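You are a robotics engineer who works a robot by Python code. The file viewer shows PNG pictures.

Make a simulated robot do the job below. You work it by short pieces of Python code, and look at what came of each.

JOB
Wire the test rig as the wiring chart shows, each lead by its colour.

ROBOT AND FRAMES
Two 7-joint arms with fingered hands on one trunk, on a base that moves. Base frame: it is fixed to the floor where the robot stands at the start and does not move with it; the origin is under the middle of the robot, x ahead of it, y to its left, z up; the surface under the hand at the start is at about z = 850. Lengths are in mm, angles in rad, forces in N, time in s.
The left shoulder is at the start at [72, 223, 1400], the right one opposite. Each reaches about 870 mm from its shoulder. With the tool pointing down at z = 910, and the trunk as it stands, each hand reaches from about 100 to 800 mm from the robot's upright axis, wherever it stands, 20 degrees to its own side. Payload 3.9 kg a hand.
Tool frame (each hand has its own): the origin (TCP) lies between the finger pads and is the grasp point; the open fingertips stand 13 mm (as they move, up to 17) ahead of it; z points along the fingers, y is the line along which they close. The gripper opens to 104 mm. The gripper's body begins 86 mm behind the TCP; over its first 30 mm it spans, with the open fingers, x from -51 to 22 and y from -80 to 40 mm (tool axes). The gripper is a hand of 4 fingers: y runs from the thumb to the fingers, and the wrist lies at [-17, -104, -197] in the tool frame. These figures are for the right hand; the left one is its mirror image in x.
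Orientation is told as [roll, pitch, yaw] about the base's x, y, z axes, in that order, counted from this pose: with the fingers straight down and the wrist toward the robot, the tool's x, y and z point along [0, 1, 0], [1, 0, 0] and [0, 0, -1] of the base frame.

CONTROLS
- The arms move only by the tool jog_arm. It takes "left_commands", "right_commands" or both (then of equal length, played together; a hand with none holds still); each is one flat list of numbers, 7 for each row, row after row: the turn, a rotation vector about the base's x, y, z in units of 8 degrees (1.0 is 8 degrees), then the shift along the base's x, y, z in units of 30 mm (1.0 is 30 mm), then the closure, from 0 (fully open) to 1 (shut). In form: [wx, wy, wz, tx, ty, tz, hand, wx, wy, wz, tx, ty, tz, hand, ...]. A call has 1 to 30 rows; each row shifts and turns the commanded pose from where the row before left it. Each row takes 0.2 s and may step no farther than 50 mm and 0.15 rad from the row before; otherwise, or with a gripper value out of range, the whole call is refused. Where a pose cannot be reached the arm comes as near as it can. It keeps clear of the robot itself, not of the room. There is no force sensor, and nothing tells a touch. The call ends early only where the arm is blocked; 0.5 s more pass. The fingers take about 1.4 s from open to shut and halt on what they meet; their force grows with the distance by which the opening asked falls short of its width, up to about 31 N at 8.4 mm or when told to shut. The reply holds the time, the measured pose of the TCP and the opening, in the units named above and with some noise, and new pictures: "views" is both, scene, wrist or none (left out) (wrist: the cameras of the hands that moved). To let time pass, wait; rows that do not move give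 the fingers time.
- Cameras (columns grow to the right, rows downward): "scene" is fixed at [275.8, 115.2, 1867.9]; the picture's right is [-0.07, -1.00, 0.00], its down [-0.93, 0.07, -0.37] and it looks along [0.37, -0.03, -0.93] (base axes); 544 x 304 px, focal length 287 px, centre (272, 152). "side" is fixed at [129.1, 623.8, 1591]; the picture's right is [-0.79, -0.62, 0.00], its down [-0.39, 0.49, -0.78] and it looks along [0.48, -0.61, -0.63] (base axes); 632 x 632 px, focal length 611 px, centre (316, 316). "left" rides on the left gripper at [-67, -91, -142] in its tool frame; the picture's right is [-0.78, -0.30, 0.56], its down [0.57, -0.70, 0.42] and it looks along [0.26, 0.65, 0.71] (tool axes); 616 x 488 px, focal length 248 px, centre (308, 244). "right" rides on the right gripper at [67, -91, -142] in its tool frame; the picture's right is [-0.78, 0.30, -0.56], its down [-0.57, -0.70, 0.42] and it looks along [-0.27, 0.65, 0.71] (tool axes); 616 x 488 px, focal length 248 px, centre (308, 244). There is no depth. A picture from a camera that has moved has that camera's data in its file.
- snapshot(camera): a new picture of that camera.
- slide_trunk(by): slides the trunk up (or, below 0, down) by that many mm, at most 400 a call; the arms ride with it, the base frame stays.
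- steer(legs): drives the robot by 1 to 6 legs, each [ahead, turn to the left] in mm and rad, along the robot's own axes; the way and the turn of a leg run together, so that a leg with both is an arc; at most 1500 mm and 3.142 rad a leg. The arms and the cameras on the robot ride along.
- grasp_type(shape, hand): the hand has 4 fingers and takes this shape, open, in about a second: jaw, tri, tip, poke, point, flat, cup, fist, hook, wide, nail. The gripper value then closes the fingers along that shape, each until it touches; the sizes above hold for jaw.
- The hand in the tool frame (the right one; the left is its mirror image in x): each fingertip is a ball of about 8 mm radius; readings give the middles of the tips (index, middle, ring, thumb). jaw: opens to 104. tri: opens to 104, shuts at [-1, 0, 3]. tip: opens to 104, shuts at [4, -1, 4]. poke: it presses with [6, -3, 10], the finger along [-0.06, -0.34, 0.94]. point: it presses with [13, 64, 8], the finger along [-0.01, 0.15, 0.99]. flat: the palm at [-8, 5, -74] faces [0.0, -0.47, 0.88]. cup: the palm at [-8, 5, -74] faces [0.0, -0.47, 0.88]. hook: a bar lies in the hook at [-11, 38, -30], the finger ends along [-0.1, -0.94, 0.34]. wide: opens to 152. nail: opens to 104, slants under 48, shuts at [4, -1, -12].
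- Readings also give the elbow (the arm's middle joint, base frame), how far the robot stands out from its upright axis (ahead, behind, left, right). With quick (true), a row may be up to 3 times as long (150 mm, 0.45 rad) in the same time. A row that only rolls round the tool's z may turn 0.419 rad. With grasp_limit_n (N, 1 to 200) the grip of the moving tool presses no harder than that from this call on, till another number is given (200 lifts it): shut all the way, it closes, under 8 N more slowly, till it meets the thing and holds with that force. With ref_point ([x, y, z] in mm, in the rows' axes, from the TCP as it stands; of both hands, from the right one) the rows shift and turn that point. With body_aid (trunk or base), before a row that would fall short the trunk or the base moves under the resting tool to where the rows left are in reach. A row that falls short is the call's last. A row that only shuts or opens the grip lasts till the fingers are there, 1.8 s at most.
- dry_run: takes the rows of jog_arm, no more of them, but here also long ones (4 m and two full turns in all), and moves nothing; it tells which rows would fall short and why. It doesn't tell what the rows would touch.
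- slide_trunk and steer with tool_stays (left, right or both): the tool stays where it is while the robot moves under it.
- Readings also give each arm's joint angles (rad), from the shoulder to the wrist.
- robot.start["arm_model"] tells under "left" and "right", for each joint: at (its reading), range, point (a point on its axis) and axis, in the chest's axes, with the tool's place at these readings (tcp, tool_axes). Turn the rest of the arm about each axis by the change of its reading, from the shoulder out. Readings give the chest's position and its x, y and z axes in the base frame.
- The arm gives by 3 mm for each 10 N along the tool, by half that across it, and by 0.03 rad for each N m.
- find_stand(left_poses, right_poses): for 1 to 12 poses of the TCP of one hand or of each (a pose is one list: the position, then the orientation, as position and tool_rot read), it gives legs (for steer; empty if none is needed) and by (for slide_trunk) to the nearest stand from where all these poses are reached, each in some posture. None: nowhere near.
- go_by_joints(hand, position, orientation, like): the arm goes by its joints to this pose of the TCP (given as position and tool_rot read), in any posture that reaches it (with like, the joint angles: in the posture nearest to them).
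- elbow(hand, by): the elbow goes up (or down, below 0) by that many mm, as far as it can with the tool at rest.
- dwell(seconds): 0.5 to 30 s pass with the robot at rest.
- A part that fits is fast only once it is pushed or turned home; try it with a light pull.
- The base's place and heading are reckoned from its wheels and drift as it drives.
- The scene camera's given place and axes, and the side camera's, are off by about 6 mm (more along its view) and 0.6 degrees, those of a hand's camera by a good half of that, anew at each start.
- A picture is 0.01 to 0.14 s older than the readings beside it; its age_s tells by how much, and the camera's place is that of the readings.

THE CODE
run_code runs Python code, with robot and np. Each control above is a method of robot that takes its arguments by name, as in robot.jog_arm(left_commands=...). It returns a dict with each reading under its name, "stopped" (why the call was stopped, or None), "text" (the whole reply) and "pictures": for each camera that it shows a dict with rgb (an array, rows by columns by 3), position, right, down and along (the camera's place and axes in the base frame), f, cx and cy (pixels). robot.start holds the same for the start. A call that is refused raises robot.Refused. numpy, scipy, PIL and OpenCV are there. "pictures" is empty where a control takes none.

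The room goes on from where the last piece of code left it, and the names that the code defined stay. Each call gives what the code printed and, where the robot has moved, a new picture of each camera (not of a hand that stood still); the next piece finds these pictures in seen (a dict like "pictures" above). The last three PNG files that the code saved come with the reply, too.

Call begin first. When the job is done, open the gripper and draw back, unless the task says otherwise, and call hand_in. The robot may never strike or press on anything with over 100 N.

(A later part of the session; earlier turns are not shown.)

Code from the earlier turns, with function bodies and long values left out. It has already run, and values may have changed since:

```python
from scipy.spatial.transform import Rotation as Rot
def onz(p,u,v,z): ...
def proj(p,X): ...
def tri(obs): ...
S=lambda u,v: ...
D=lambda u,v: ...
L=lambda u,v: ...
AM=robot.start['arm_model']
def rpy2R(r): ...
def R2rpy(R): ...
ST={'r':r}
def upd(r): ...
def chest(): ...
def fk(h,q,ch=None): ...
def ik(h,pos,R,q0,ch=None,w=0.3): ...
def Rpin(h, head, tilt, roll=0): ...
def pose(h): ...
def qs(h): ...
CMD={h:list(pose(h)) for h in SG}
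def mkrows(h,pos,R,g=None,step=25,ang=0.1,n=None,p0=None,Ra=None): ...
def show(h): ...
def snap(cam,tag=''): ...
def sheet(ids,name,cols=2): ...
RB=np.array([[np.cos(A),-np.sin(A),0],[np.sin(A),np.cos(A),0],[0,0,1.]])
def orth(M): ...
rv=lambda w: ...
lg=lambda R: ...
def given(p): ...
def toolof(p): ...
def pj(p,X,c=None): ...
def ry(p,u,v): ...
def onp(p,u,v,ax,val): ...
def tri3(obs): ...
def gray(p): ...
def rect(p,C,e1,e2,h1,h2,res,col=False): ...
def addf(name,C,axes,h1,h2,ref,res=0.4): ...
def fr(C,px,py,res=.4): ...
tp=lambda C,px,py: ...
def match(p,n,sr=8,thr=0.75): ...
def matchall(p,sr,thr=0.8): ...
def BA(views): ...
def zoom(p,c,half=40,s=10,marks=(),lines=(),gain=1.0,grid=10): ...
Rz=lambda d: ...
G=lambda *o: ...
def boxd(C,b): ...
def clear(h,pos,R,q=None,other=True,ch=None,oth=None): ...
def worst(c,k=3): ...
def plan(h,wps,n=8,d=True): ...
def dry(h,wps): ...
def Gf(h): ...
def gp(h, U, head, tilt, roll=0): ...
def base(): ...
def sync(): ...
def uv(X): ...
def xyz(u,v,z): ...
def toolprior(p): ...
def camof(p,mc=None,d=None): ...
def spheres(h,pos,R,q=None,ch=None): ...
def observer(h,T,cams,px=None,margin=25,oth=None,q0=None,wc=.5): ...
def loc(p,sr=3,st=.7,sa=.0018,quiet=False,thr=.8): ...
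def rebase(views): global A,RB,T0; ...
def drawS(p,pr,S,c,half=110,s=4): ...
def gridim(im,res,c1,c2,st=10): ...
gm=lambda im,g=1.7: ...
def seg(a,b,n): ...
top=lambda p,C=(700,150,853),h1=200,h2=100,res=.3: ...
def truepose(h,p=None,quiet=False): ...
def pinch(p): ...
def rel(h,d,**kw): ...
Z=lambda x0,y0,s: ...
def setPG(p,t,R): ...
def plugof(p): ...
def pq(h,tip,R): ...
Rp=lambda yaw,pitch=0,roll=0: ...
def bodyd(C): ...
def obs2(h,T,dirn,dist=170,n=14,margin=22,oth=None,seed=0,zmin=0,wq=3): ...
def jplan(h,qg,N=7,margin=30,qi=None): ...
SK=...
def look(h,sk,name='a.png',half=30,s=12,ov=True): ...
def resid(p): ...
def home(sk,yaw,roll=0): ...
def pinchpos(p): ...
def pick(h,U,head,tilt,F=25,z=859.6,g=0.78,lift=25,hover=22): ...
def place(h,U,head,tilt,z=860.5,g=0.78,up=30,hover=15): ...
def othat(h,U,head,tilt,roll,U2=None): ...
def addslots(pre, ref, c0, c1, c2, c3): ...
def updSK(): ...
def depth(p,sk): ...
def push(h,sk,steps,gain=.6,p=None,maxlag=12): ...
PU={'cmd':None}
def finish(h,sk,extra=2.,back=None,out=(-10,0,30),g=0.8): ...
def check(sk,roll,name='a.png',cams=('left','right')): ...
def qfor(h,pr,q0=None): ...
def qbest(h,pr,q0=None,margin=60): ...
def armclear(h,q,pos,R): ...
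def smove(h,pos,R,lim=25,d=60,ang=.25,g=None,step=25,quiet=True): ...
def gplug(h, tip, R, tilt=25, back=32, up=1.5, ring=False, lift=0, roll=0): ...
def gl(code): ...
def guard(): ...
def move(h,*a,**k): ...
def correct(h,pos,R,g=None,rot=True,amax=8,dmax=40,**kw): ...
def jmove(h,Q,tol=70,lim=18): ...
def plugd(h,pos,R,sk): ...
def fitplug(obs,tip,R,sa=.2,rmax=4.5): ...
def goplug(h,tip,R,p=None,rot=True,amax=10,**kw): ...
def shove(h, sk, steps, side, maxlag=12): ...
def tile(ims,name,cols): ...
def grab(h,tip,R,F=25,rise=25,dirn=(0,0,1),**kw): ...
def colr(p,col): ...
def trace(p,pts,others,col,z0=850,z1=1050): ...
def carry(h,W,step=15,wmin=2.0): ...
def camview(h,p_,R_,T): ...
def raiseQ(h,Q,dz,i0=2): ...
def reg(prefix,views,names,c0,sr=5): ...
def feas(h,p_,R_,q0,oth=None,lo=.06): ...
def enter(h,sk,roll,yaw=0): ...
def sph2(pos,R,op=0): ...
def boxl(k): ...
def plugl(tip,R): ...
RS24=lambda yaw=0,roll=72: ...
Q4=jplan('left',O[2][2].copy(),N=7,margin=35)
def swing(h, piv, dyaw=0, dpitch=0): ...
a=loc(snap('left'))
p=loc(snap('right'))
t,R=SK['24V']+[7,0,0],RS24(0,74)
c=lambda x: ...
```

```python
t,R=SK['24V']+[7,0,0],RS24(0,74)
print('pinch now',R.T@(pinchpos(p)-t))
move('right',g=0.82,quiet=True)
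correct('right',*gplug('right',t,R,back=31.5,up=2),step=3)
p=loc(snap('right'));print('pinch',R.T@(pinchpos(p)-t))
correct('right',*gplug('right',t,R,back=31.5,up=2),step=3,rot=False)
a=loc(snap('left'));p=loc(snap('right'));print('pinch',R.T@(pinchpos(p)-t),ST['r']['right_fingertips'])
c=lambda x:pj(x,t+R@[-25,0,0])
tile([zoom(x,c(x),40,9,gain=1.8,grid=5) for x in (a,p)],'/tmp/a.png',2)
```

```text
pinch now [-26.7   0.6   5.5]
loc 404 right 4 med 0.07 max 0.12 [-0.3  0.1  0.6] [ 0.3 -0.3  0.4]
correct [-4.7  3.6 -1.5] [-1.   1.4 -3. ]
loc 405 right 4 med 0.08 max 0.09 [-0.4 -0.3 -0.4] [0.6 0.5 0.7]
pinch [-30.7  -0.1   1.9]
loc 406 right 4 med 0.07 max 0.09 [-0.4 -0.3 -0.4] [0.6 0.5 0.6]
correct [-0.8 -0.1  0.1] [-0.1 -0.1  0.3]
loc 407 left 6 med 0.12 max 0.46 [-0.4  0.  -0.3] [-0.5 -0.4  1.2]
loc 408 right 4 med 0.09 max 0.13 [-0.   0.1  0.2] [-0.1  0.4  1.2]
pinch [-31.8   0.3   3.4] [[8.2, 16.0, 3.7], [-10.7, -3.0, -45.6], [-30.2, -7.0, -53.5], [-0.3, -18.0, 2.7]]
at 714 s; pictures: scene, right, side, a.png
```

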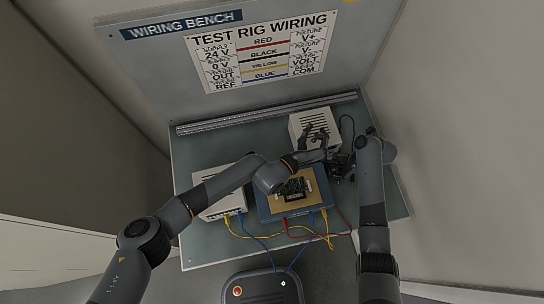

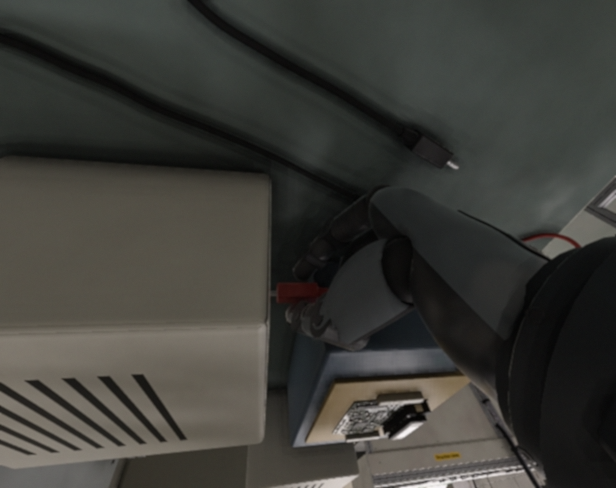

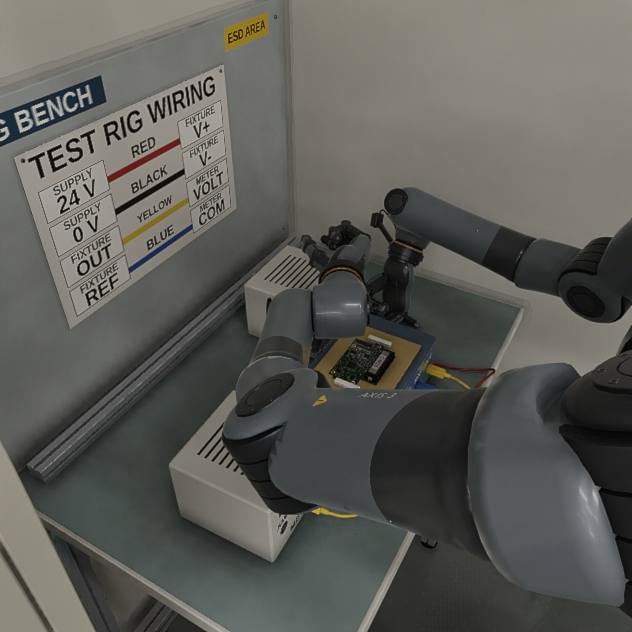

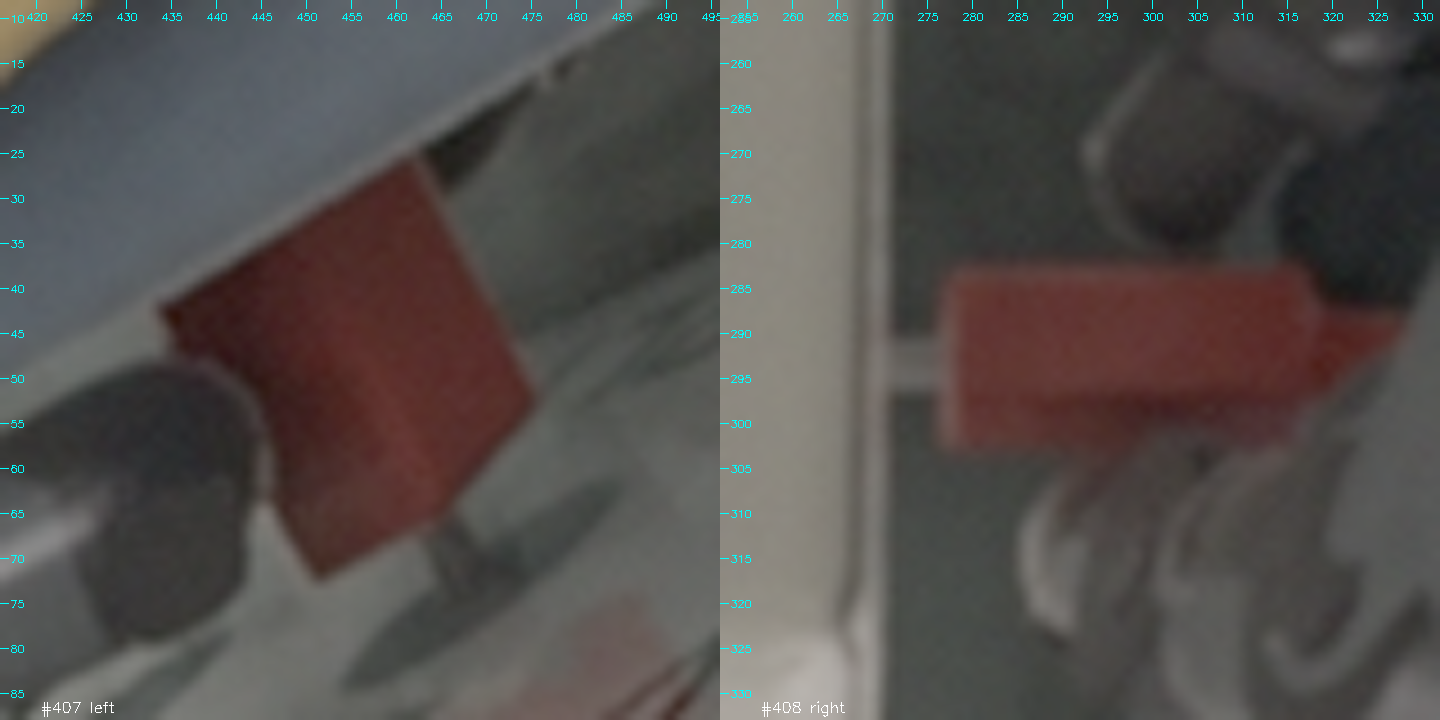

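```python
rel('right',(0,1.0,-.3),step=2,quiet=True)
move('right',g=1.0,grasp_limit_n=5,quiet=True);w5=ST['r']['right_grip_width']
move('right',g=1.0,grasp_limit_n=200,n=3,quiet=True);print('widths',w5,ST['r']['right_grip_width'],ST['r']['right_fingertips'])
p=loc(snap('right'));setPG(p,t,R);print('pinch',R.T@(pinchpos(p)-t))
PU['cmd']=7.0
shove('right','24V',[2.5,2.5,2],[(0,0),(0.1,0.6),(0.2,0.8)])
print(ST['r']['right_grip_width'])
a,p=look('right','24V','/tmp/a.png',half=30,s=12)
```

```text
widths 5.6 3.1 [[7.1, 8.3, 3.7], [-11.3, -1.7, -57.0], [-30.4, -4.6, -63.3], [-3.1, -10.6, 1.7]]
loc 409 right 4 med 0.09 max 0.11 [-0.3  0.4  0.3] [0.7 0.9 0.7]
pinch [-30.8  -1.3   1.7]
cmd 9.5 hand depth [ 7.4 -0.6 -0.4] lag 2.1 thumb [-3.0, -10.9, 1.6] index [7.1, 8.3, 3.7] 4
cmd 12.0 hand depth [ 7.6 -0.4  0. ] lag 4.4 thumb [-3.0, -10.9, 1.6] index [7.1, 8.3, 3.7] 4
cmd 14.0 hand depth [ 8.2 -0.5 -0.3] lag 5.8 thumb [-3.0, -10.9, 1.6] index [6.6, 8.9, 4.9] 4
3.1
loc 413 left 6 med 0.13 max 0.18 [-0.1  0.  -0.9] [-1.1 -1.6  1.3]
loc 414 right 4 med 0.09 max 0.11 [-0.3 -0.   0. ] [0.3 0.4 1. ]
tip [ 621.3 -175.1  891.5] tip-socket [ 8.2 -0.4 -0.2] rpy [74.1  0.2  0.4] w 3.1
at 718 s; pictures: scene, right, side, a.png
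```

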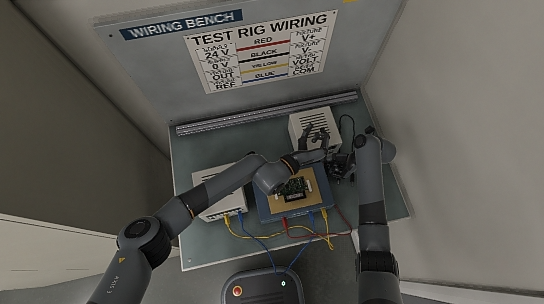

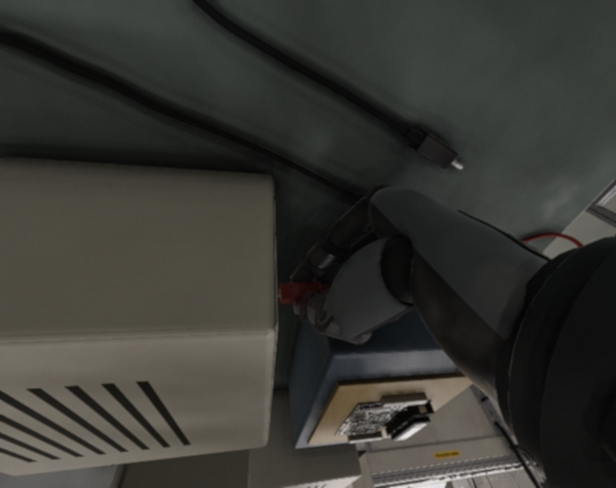

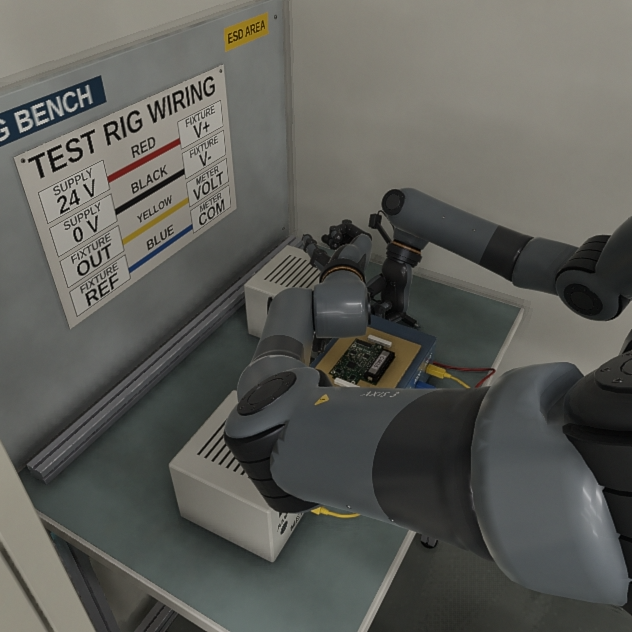

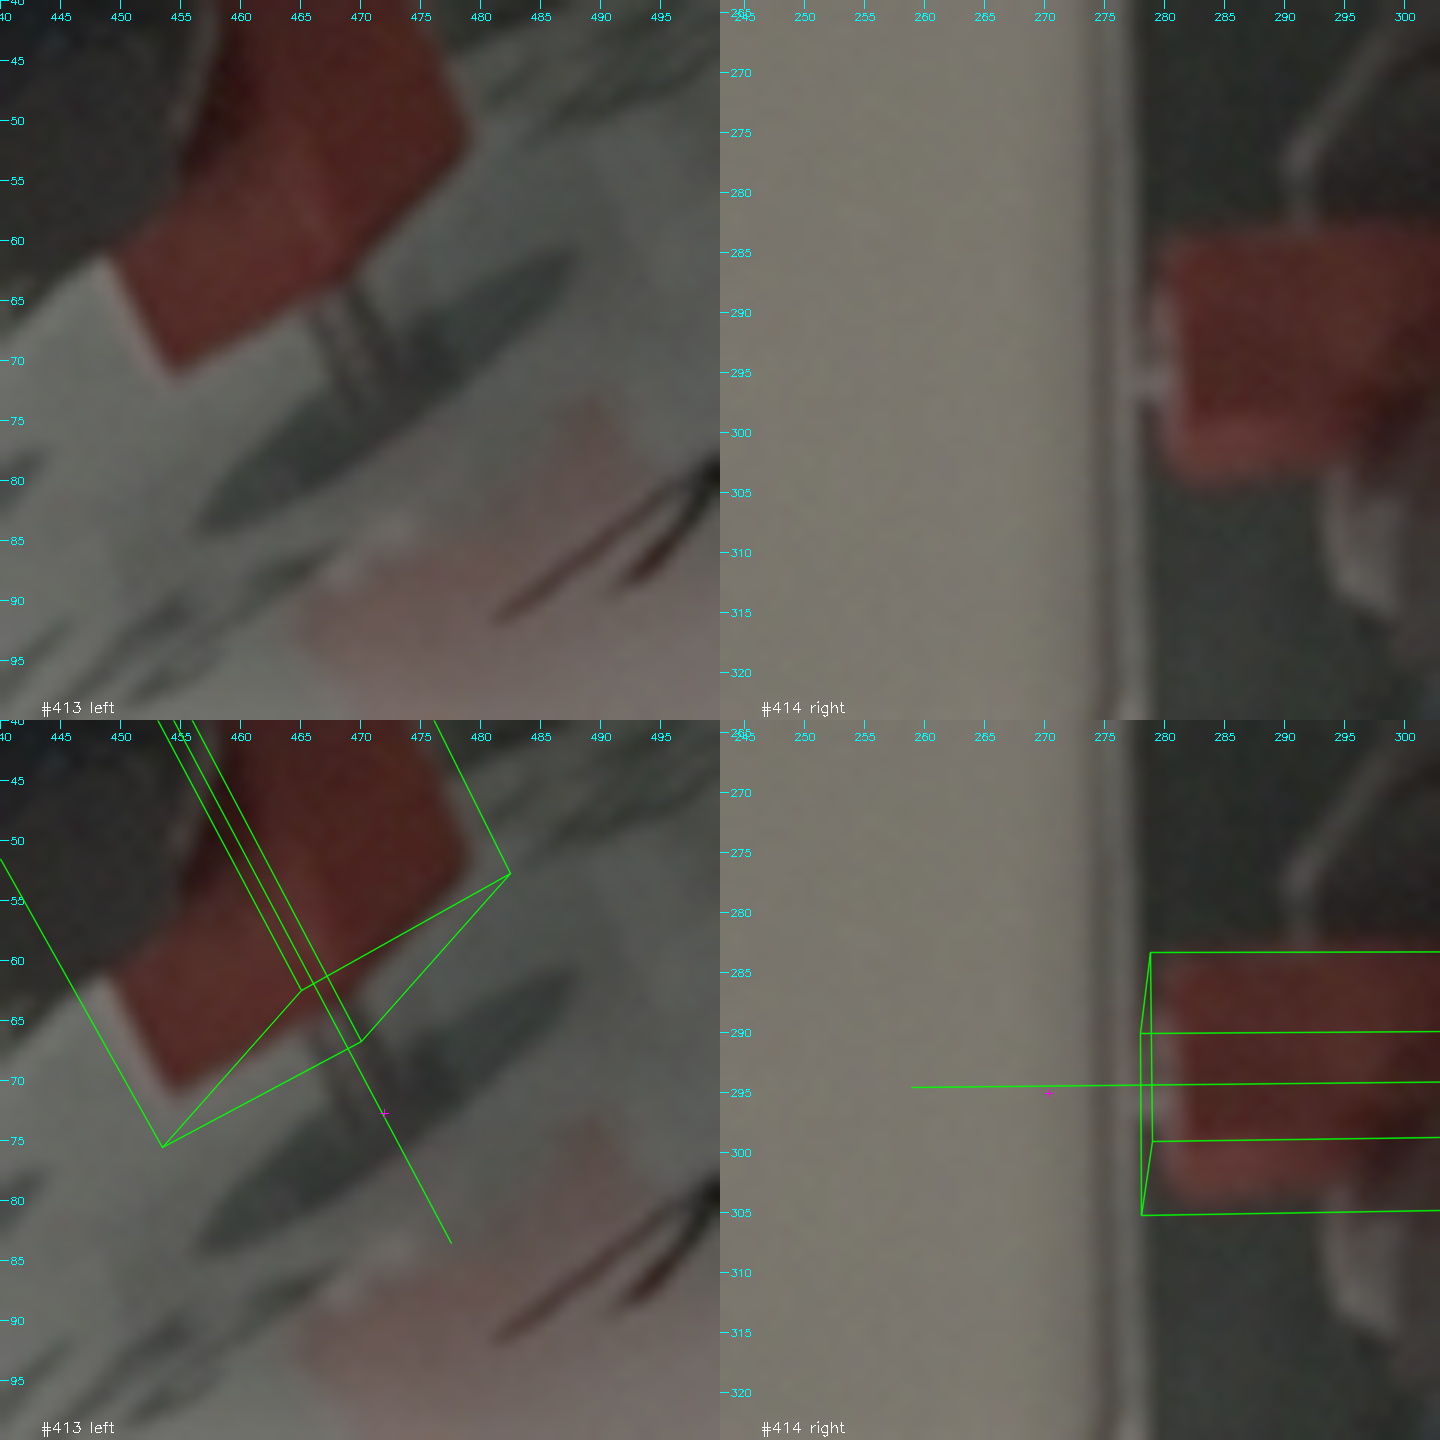

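```python
shove('right','24V',[1,1.5,1.5,1.5],[(0.4,1.3),(0.3,1.2),(0.3,1.0),(0.1,0.5)],maxlag=9)
print(ST['r']['right_grip_width'])
a,p=look('right','24V','/tmp/a.png',half=30,s=12)
```

```text
cmd 15.0 hand depth [ 9.1 -0.   0.4] lag 5.9 thumb [-3.0, -10.9, 1.6] index [6.6, 8.9, 4.9] 4
cmd 16.5 hand depth [9.9 0.3 1.1] lag 6.6 thumb [-2.5, -10.1, 2.5] index [6.6, 8.9, 4.9] 4
cmd 18.0 hand depth [10.5  0.5  2.3] lag 7.5 thumb [-2.5, -10.1, 2.5] index [8.0, 8.7, 5.7] 4
cmd 19.5 hand depth [12.1  0.9  2.9] lag 7.4 thumb [-1.0, -9.8, 2.3] index [8.0, 8.7, 5.7] 4
3.0
loc 419 left 5 med 0.09 max 0.19 [-0.2 -0.2 -0.9] [-1.8 -0.8  1.4]
loc 420 right 4 med 0.21 max 0.29 [-0.9 -0.4 -0.3] [0.7 0.3 2. ]
tip [ 625.3 -173.8  894.7] tip-socket [12.1  1.   2.9] rpy [74.1  0.4  0.5] w 3.0
at 721 s; pictures: scene, right, side, a.png
```

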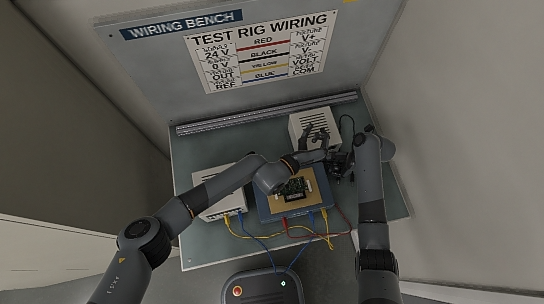

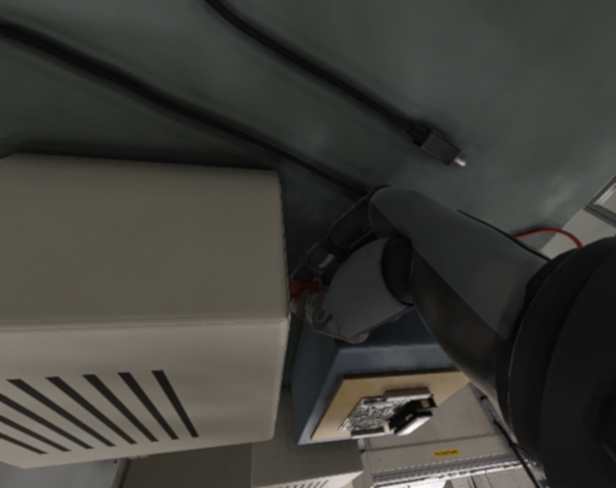

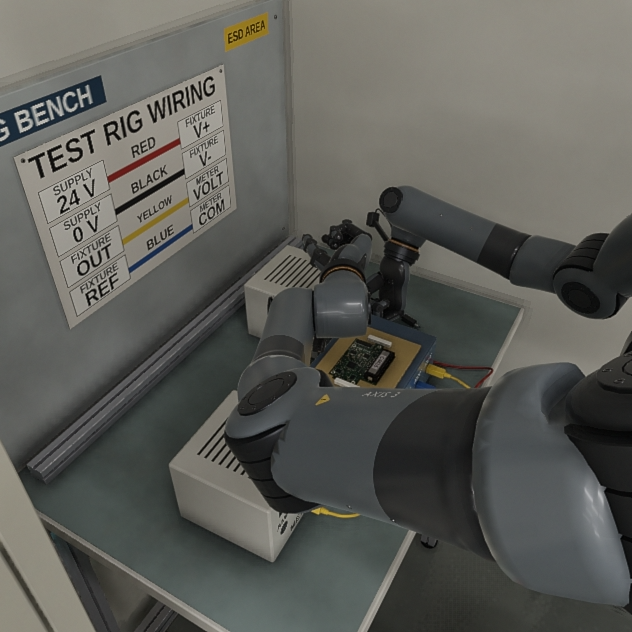

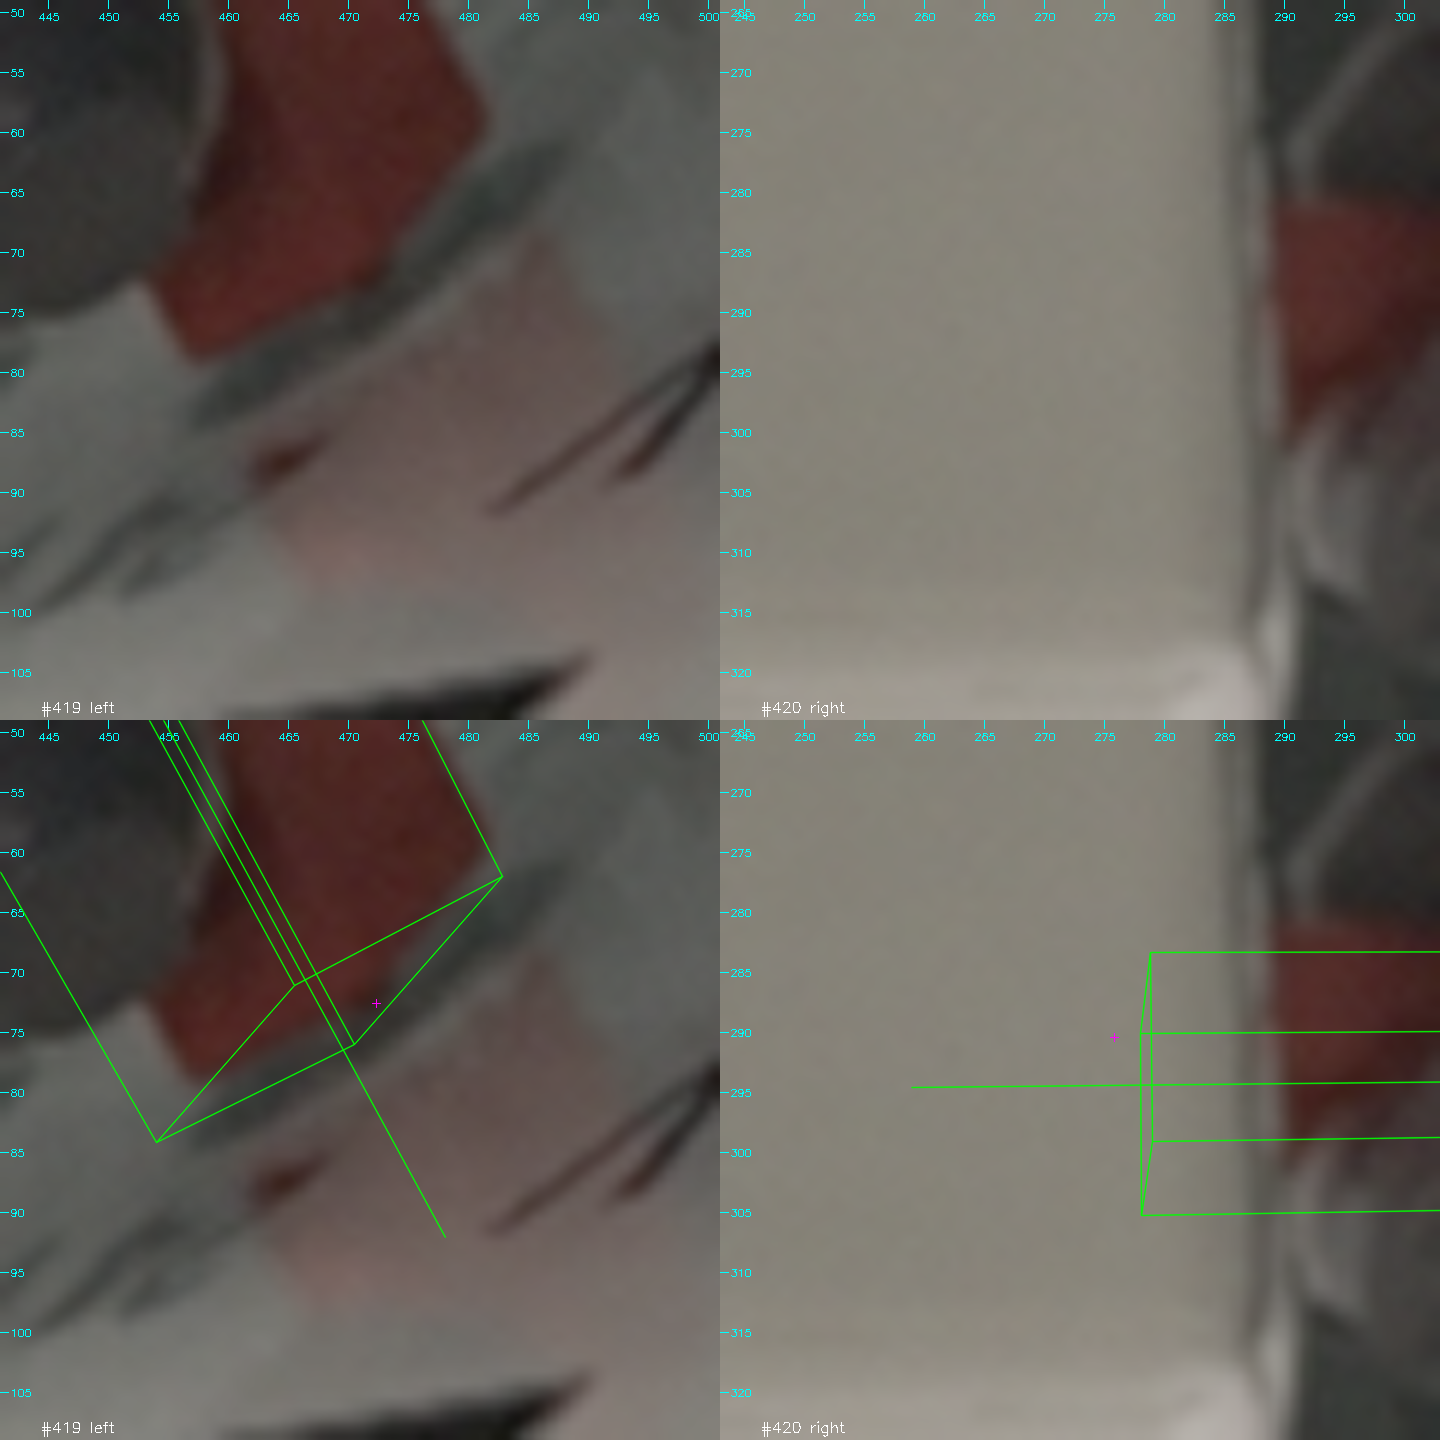

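```python
shove('right','24V',[1.5,1.5,1.2],[(0,0),(0,0),(0,0)],maxlag=9)
print(ST['r']['right_grip_width'])
a,p=look('right','24V','/tmp/a.png',half=30,s=12)
```

```text
cmd 21.0 hand depth [13.9  0.9  3. ] lag 7.1 thumb [-1.0, -9.8, 2.3] index [8.0, 8.7, 5.7] 4
cmd 22.5 hand depth [14.   1.1  2.8] lag 8.5 thumb [-1.0, -9.8, 2.3] index [8.3, 9.8, 5.7] 4
cmd 23.7 hand depth [14.5  1.1  2.6] lag 9.2 thumb [-1.0, -9.8, 2.3] index [8.3, 9.8, 5.7] 4
3.0
loc 424 left 5 med 0.11 max 0.14 [-1.  -0.4 -1. ] [-1.5  0.2  1.1]
loc 425 right 4 med 0.12 max 0.15 [-0.2 -0.2  0.5] [0.8 0.9 1.3]
tip [ 627.6 -173.6  894.3] tip-socket [14.5  1.2  2.6] rpy [74.1  0.5  0.6] w 3.0
at 722 s; pictures: scene, side, a.png
```

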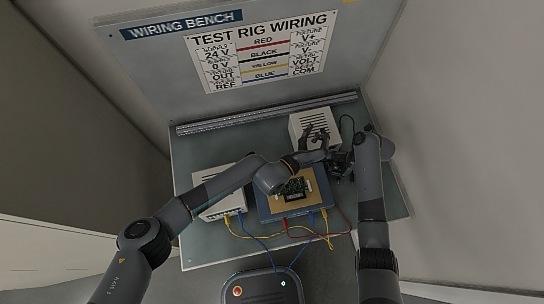

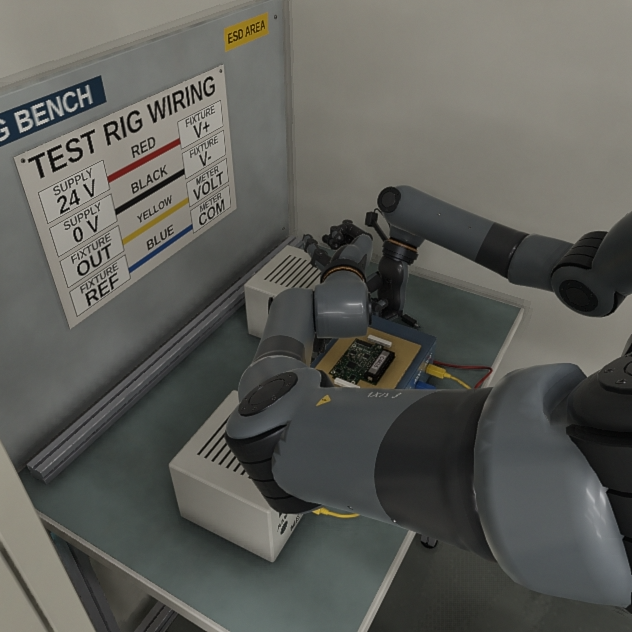

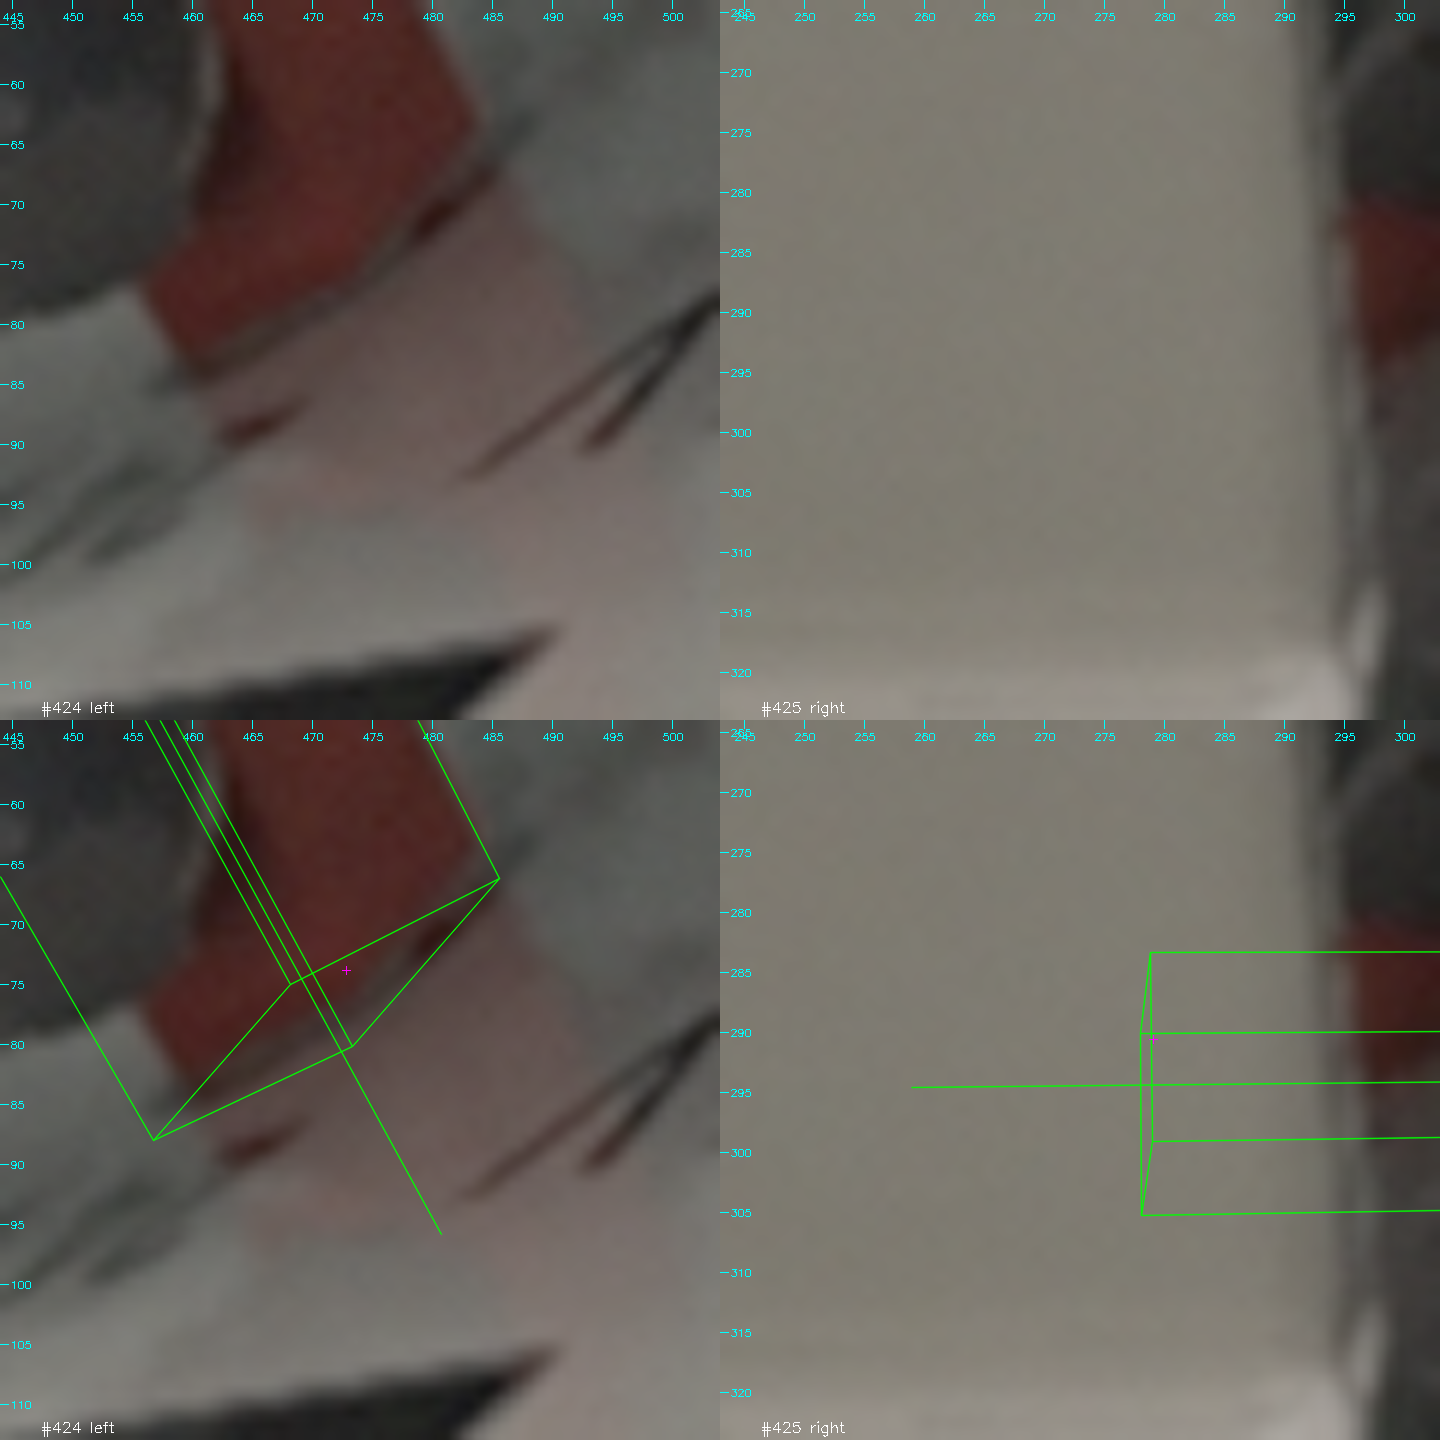

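```python
rel('right',(1,0,0),step=1.5,quiet=True);PU['cmd']+=1
p=loc(snap('right'),quiet=True);e=depth(p,'24V');print('pressed',e,PU['cmd']-e[0])
rel('right',(-4,-.5,-2),step=2,quiet=True);PU['cmd']-=4
finish('right','24V',extra=0,out=None,g=0.83)
rel('right',(-3,-22,8),step=6,quiet=True)
rel('right',(-8,-5,35),step=10,quiet=True)
V=check('24V',74,'/tmp/a.png')
```

```text
pressed [14.5  1.1  2.6] 10.224657960288695
pressed [14.4  1.1  2.2] lag 6.3
unloaded [12.8  1.4  3.1]
pulled 2.5 [12.4  1.5  3.6]
loc 430 left 6 med 0.11 max 0.15 [ 0.3 -0.  -0.1] [-1.5  0.1  2.2]
loc 431 right 12 med 0.06 max 0.11 [-0.3 -0.2 -0.2] [0.5 0.9 1.6]
at 729 s; pictures: scene, right, side, a.png
```

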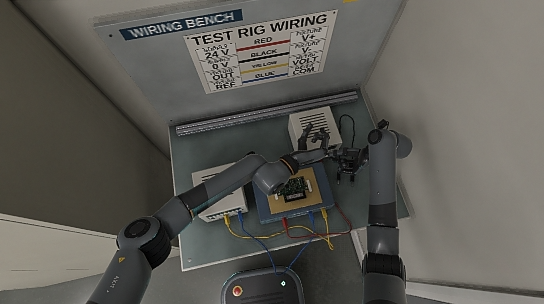

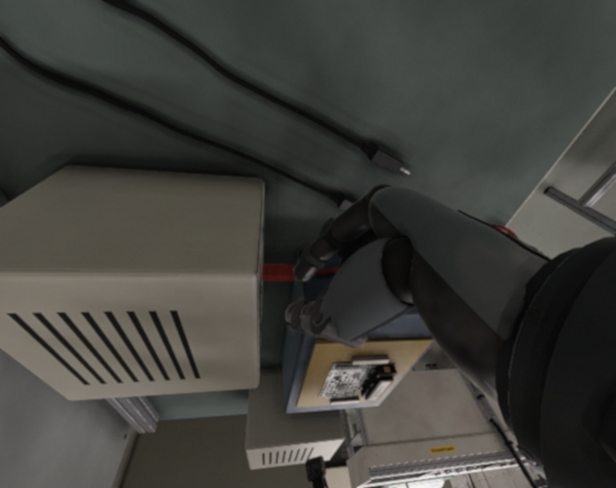

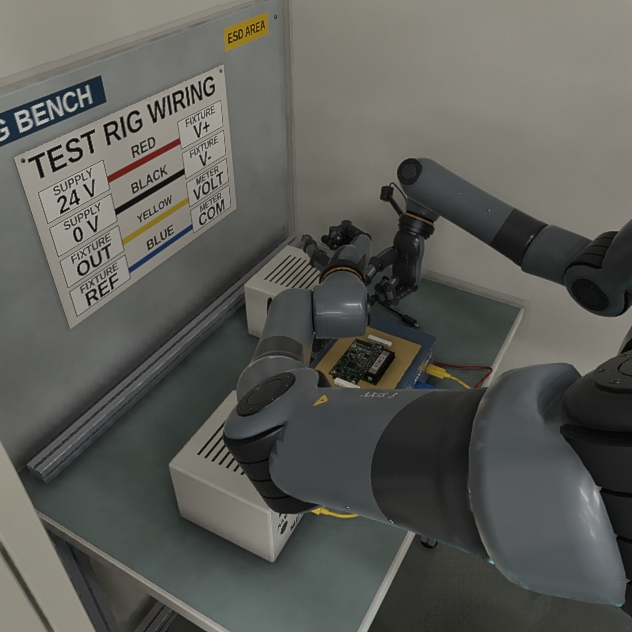

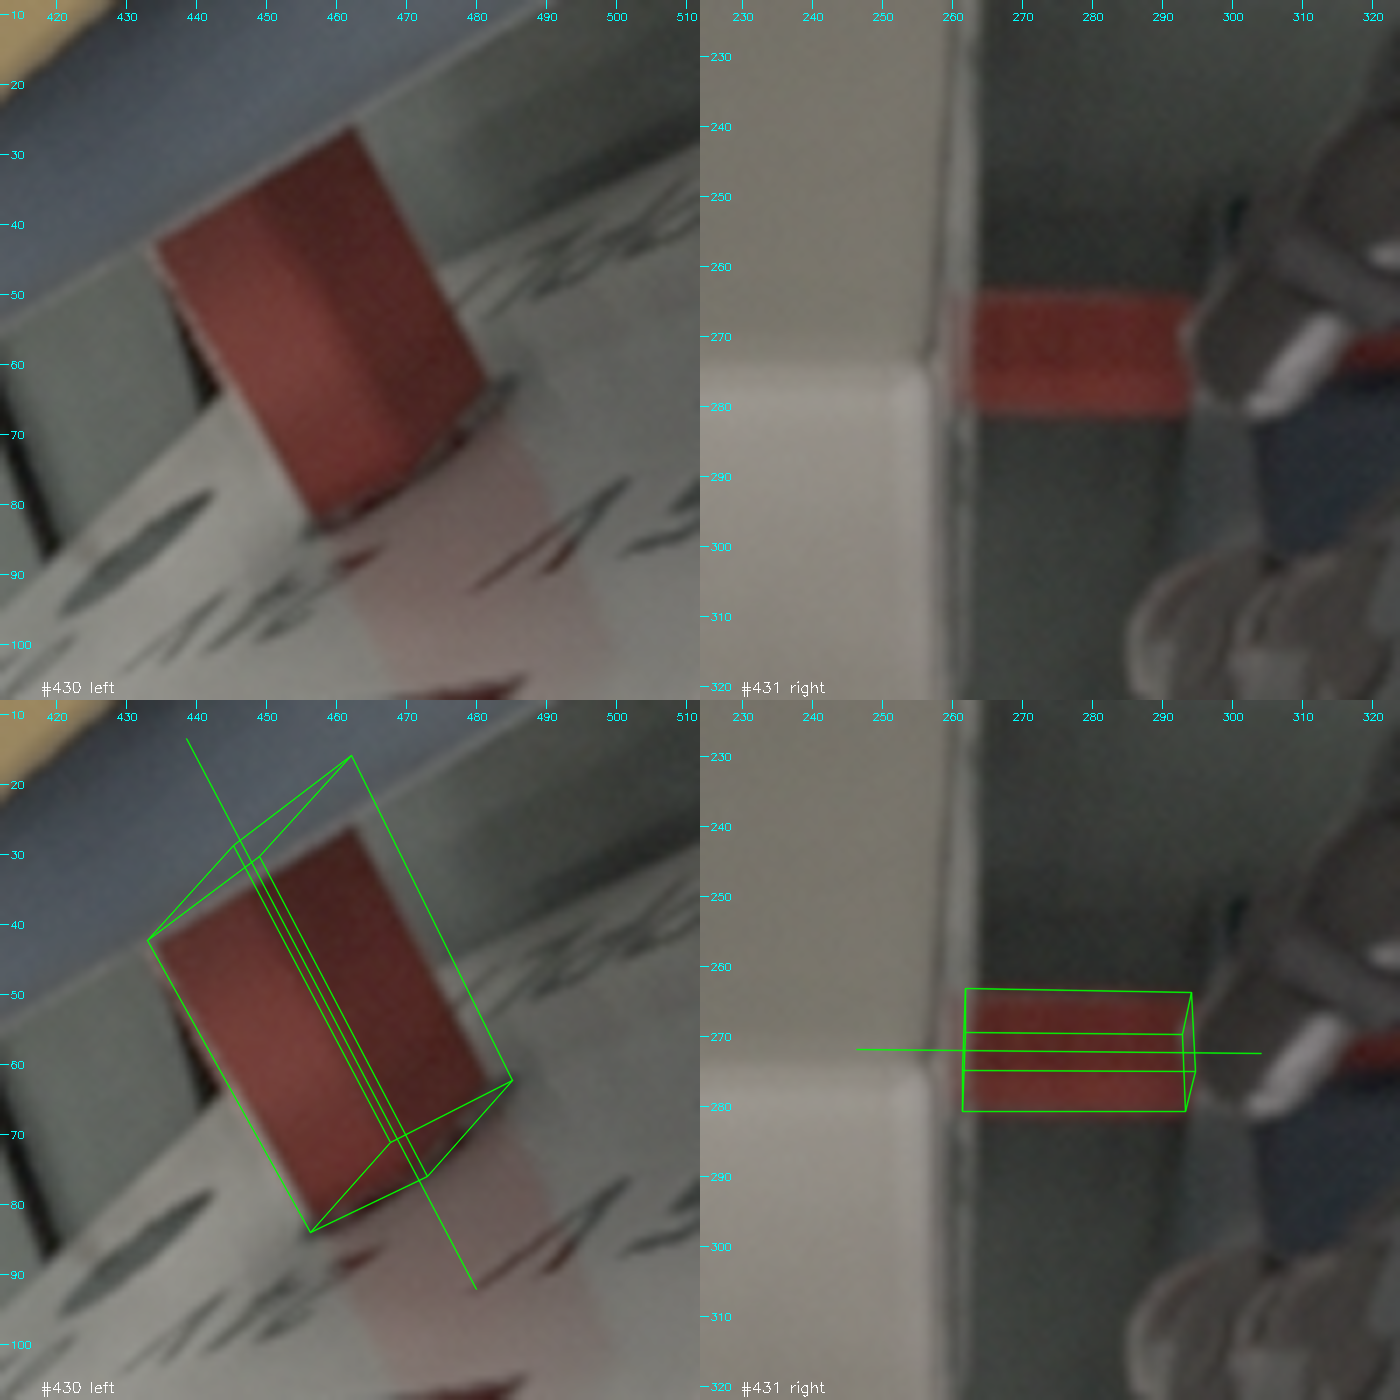

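```python
rel('left',(-22,0,0),step=10,quiet=True)
jmove('left',Q4[::-1][:8])
```

```text
left uvz [ 634.6  235.6 1032.7] err [0.4 1.  1.4] rot err [ 0.3  0.1 -0.2] w 22.0 elb [ 222.4  586.4 1173. ] q [0.14, 0.852, -0.799, 1.751, -1.51, -0.408, 1.772] stop None
[(37.3, 'met', 38), (52.2, 'cab', 43), (148.1, 'table', 38)]
at 739 s; pictures: scene, left, side
```

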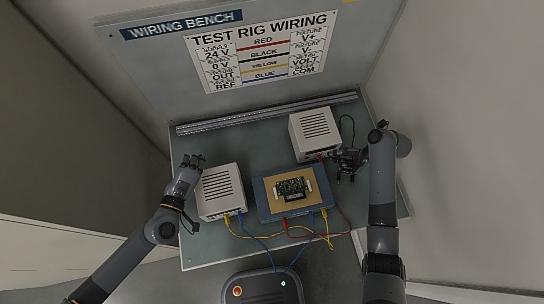

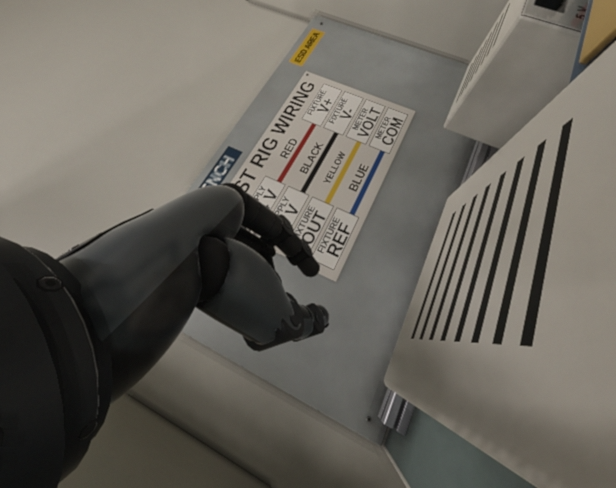

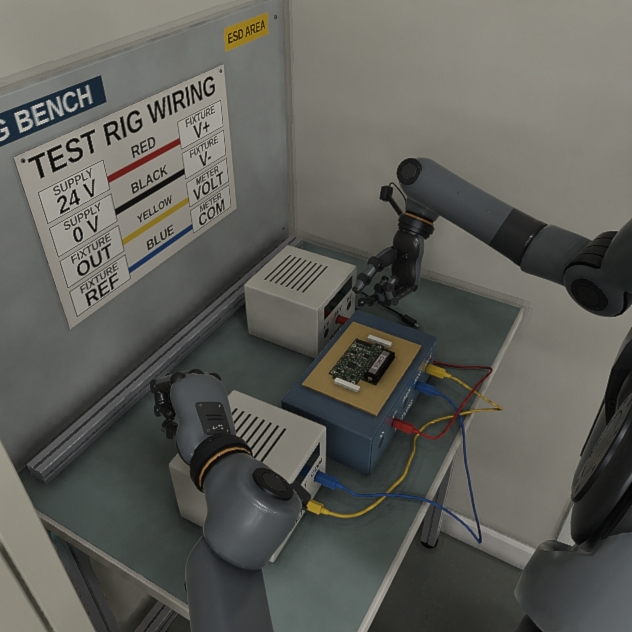

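```python
def feas2(h,U,head,tilt,roll=0,seeds=None):
    p_,R_=gp(h,U,head,tilt,roll);rg=np.array(AM[h]['range']);best=None
    # follow the heading from a known posture
    q=np.array([0.5,0.2,-0.3,1.3,0.07,-1.5,1.9])
    for hd in np.linspace(25,head,max(2,int(abs(head-25)/20)+2)):
        q,e=ik(h,*gp(h,U,hd,tilt,roll),q)
    m=np.minimum(q-rg[:,0],rg[:,1]-q);c=clear(h,p_,R_,q);c={k:v[2:] for k,v in c.items()}
    C,r=spheres(h,p_,R_,q)
    return 'e%.0f lim%.2f(q%d) %s body %.0f elbv %.0f'%(e,m.min(),m.argmin()+1,worst(c,2),(bodyd(C)-r).min(),uv(fk(h,q)[2][3])[1])
for U in[(565,-270,859.5),(565,-315,859.5)]:
    for hd,tl in((-7,10),(-7,18),(5,10)): print(U,hd,tl,feas2('right',U,hd,tl))
for U in[(670,-170,974.5),(700,0,859.5),(470,-250,859.5),(550,150,974.5)]:
    for th in(0,30,60,90,120):
        print(U,th,'RING',feas2('right',U,-7-th,10),'| IDX',feas2('right',U,173-th,25))
```

```text
(565, -270, 859.5) -7 10 e0 lim0.41(q6) [(5.4, 'table', 0), (26.4, 'sup', 36)] body 78 elbv -140
(565, -270, 859.5) -7 18 e0 lim0.52(q6) [(5.1, 'table', 0), (25.9, 'fix', 33)] body 76 elbv -135
(565, -270, 859.5) 5 10 e0 lim0.52(q6) [(5.4, 'table', 0), (26.4, 'sup', 36)] body 89 elbv -155
(565, -315, 859.5) -7 10 e0 lim0.48(q6) [(5.4, 'table', 0), (26.4, 'sup', 36)] body 89 elbv -158
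(565, -315, 859.5) -7 18 e0 lim0.59(q6) [(5.1, 'table', 0), (33.2, 'sup', 36)] body 85 elbv -150
(565, -315, 859.5) 5 10 e0 lim0.58(q6) [(5.4, 'table', 0), (26.4, 'sup', 36)] body 99 elbv -172
(670, -170, 974.5) 0 RING e0 lim0.15(q6) [(5.4, 'sup', 0), (75.6, 'fix', 27)] body 68 elbv -98 | IDX e26 lim0.33(q4) [(4.7, 'sup', 0), (84.9, 'back', 35)] body 127 elbv -155
(670, -170, 974.5) 30 RING e0 lim0.09(q6) [(5.4, 'sup', 0), (68.9, 'pcb', 27)] body 73 elbv -57 | IDX e0 lim0.65(q6) [(4.7, 'sup', 0), (77.6, 'wall', 35)] body 136 elbv -204
(670, -170, 974.5) 60 RING e26 lim0.02(q7) [(5.4, 'sup', 0), (55.2, 'back', 35)] body 85 elbv -48 | IDX e0 lim0.98(q6) [(4.7, 'sup', 0), (82.8, 'fix', 9)] body 149 elbv -248
(670, -170, 974.5) 90 RING e75 lim0.02(q7) [(5.4, 'sup', 0), (33.7, 'back', 35)] body 75 elbv -11 | IDX e0 lim0.92(q4) [(4.7, 'sup', 0), (80.3, 'fix', 9)] body 148 elbv -247
(670, -170, 974.5) 120 RING e127 lim0.02(q7) [(5.4, 'sup', 0), (42.5, 'back', 35)] body 82 elbv -10 | IDX e0 lim0.87(q4) [(4.7, 'sup', 0), (82.4, 'fix', 10)] body 120 elbv -204
(700, 0, 859.5) 0 RING e17 lim0.21(q7) [(5.4, 'table', 0), (33.9, 'met', 34)] body 53 elbv 17 | IDX e52 lim0.33(q4) [(-6.9, 'sup', 34), (4.7, 'table', 0)] body 90 elbv -79
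(700, 0, 859.5) 30 RING e52 lim0.02(q7) [(5.4, 'table', 0), (54.5, 'fix', 29)] body 48 elbv 29 | IDX e13 lim0.33(q4) [(-14.8, 'sup', 33), (4.7, 'table', 0)] body 90 elbv -89
(700, 0, 859.5) 60 RING e102 lim0.02(q7) [(5.4, 'table', 0), (25.2, 'back', 35)] body 57 elbv 6 | IDX e0 lim0.94(q2) [(-13.0, 'sup', 33), (4.7, 'table', 0)] body 117 elbv -178
(700, 0, 859.5) 90 RING e161 lim0.02(q4) [(3.7, 'back', 35), (5.4, 'table', 0)] body 72 elbv -30 | IDX e0 lim0.89(q2) [(4.7, 'table', 0), (7.2, 'sup', 31)] body 104 elbv -171
(700, 0, 859.5) 120 RING e212 lim0.02(q4) [(5.4, 'table', 0), (12.5, 'back', 35)] body 81 elbv -64 | IDX e0 lim0.67(q2) [(4.7, 'table', 0), (9.7, 'pcb', 34)] body 67 elbv -117
(470, -250, 859.5) 0 RING e0 lim0.35(q6) [(5.4, 'table', 0), (19.9, 'fix', 33)] body 78 elbv -133 | IDX e0 lim0.62(q4) [(4.7, 'table', 0), (12.6, 'wall', 35)] body 170 elbv -273
(470, -250, 859.5) 30 RING e0 lim0.12(q6) [(5.4, 'table', 0), (18.2, 'fix', 33)] body 52 elbv -98 | IDX e0 lim0.93(q3) [(-2.4, 'wall', 35), (4.7, 'table', 0)] body 191 elbv -313
(470, -250, 859.5) 60 RING e0 lim0.02(q6) [(5.4, 'table', 0), (14.6, 'fix', 31)] body 29 elbv -66 | IDX e0 lim1.06(q3) [(4.7, 'table', 0), (17.6, 'wall', 39)] body 206 elbv -336
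(470, -250, 859.5) 90 RING e2 lim0.02(q7) [(5.4, 'table', 0), (8.8, 'fix', 29)] body 57 elbv -25 | IDX e0 lim0.82(q4) [(4.7, 'table', 0), (31.4, 'wall', 38)] body 203 elbv -324
(470, -250, 859.5) 120 RING e51 lim0.02(q7) [(5.4, 'table', 0), (11.9, 'fix', 29)] body 81 elbv -43 | IDX e0 lim0.72(q4) [(4.7, 'table', 0), (59.4, 'fix', 14)] body 152 elbv -240
(550, 150, 974.5) 0 RING e32 lim0.02(q2) [(-18.4, 'arm', 34), (5.4, 'met', 0)] body -53 elbv 64 | IDX e0 lim0.87(q6) [(4.7, 'met', 0), (21.2, 'arm', 8)] body 122 elbv -179
(550, 150, 974.5) 30 RING e72 lim0.02(q2) [(-28.9, 'arm', 34), (5.4, 'met', 0)] body -37 elbv 63 | IDX e0 lim0.70(q4) [(4.7, 'met', 0), (38.5, 'arm', 8)] body 139 elbv -223
(550, 150, 974.5) 60 RING e102 lim0.02(q2) [(-29.3, 'arm', 33), (5.4, 'met', 0)] body 46 elbv 81 | IDX e0 lim0.56(q4) [(4.7, 'met', 0), (54.5, 'fix', 27)] body 132 elbv -220
(550, 150, 974.5) 90 RING e134 lim0.02(q2) [(-7.3, 'arm', 32), (5.4, 'met', 0)] body 47 elbv 90 | IDX e0 lim0.56(q4) [(4.7, 'met', 0), (50.1, 'fix', 27)] body 100 elbv -171
(550, 150, 974.5) 120 RING e165 lim0.02(q2) [(-0.7, 'arm', 31), (5.4, 'met', 0)] body 47 elbv 92 | IDX e0 lim0.44(q6) [(4.7, 'met', 0), (36.1, 'arm', 36)] body 56 elbv -101
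at 739 s; pictures: none, as the robot has not moved
```

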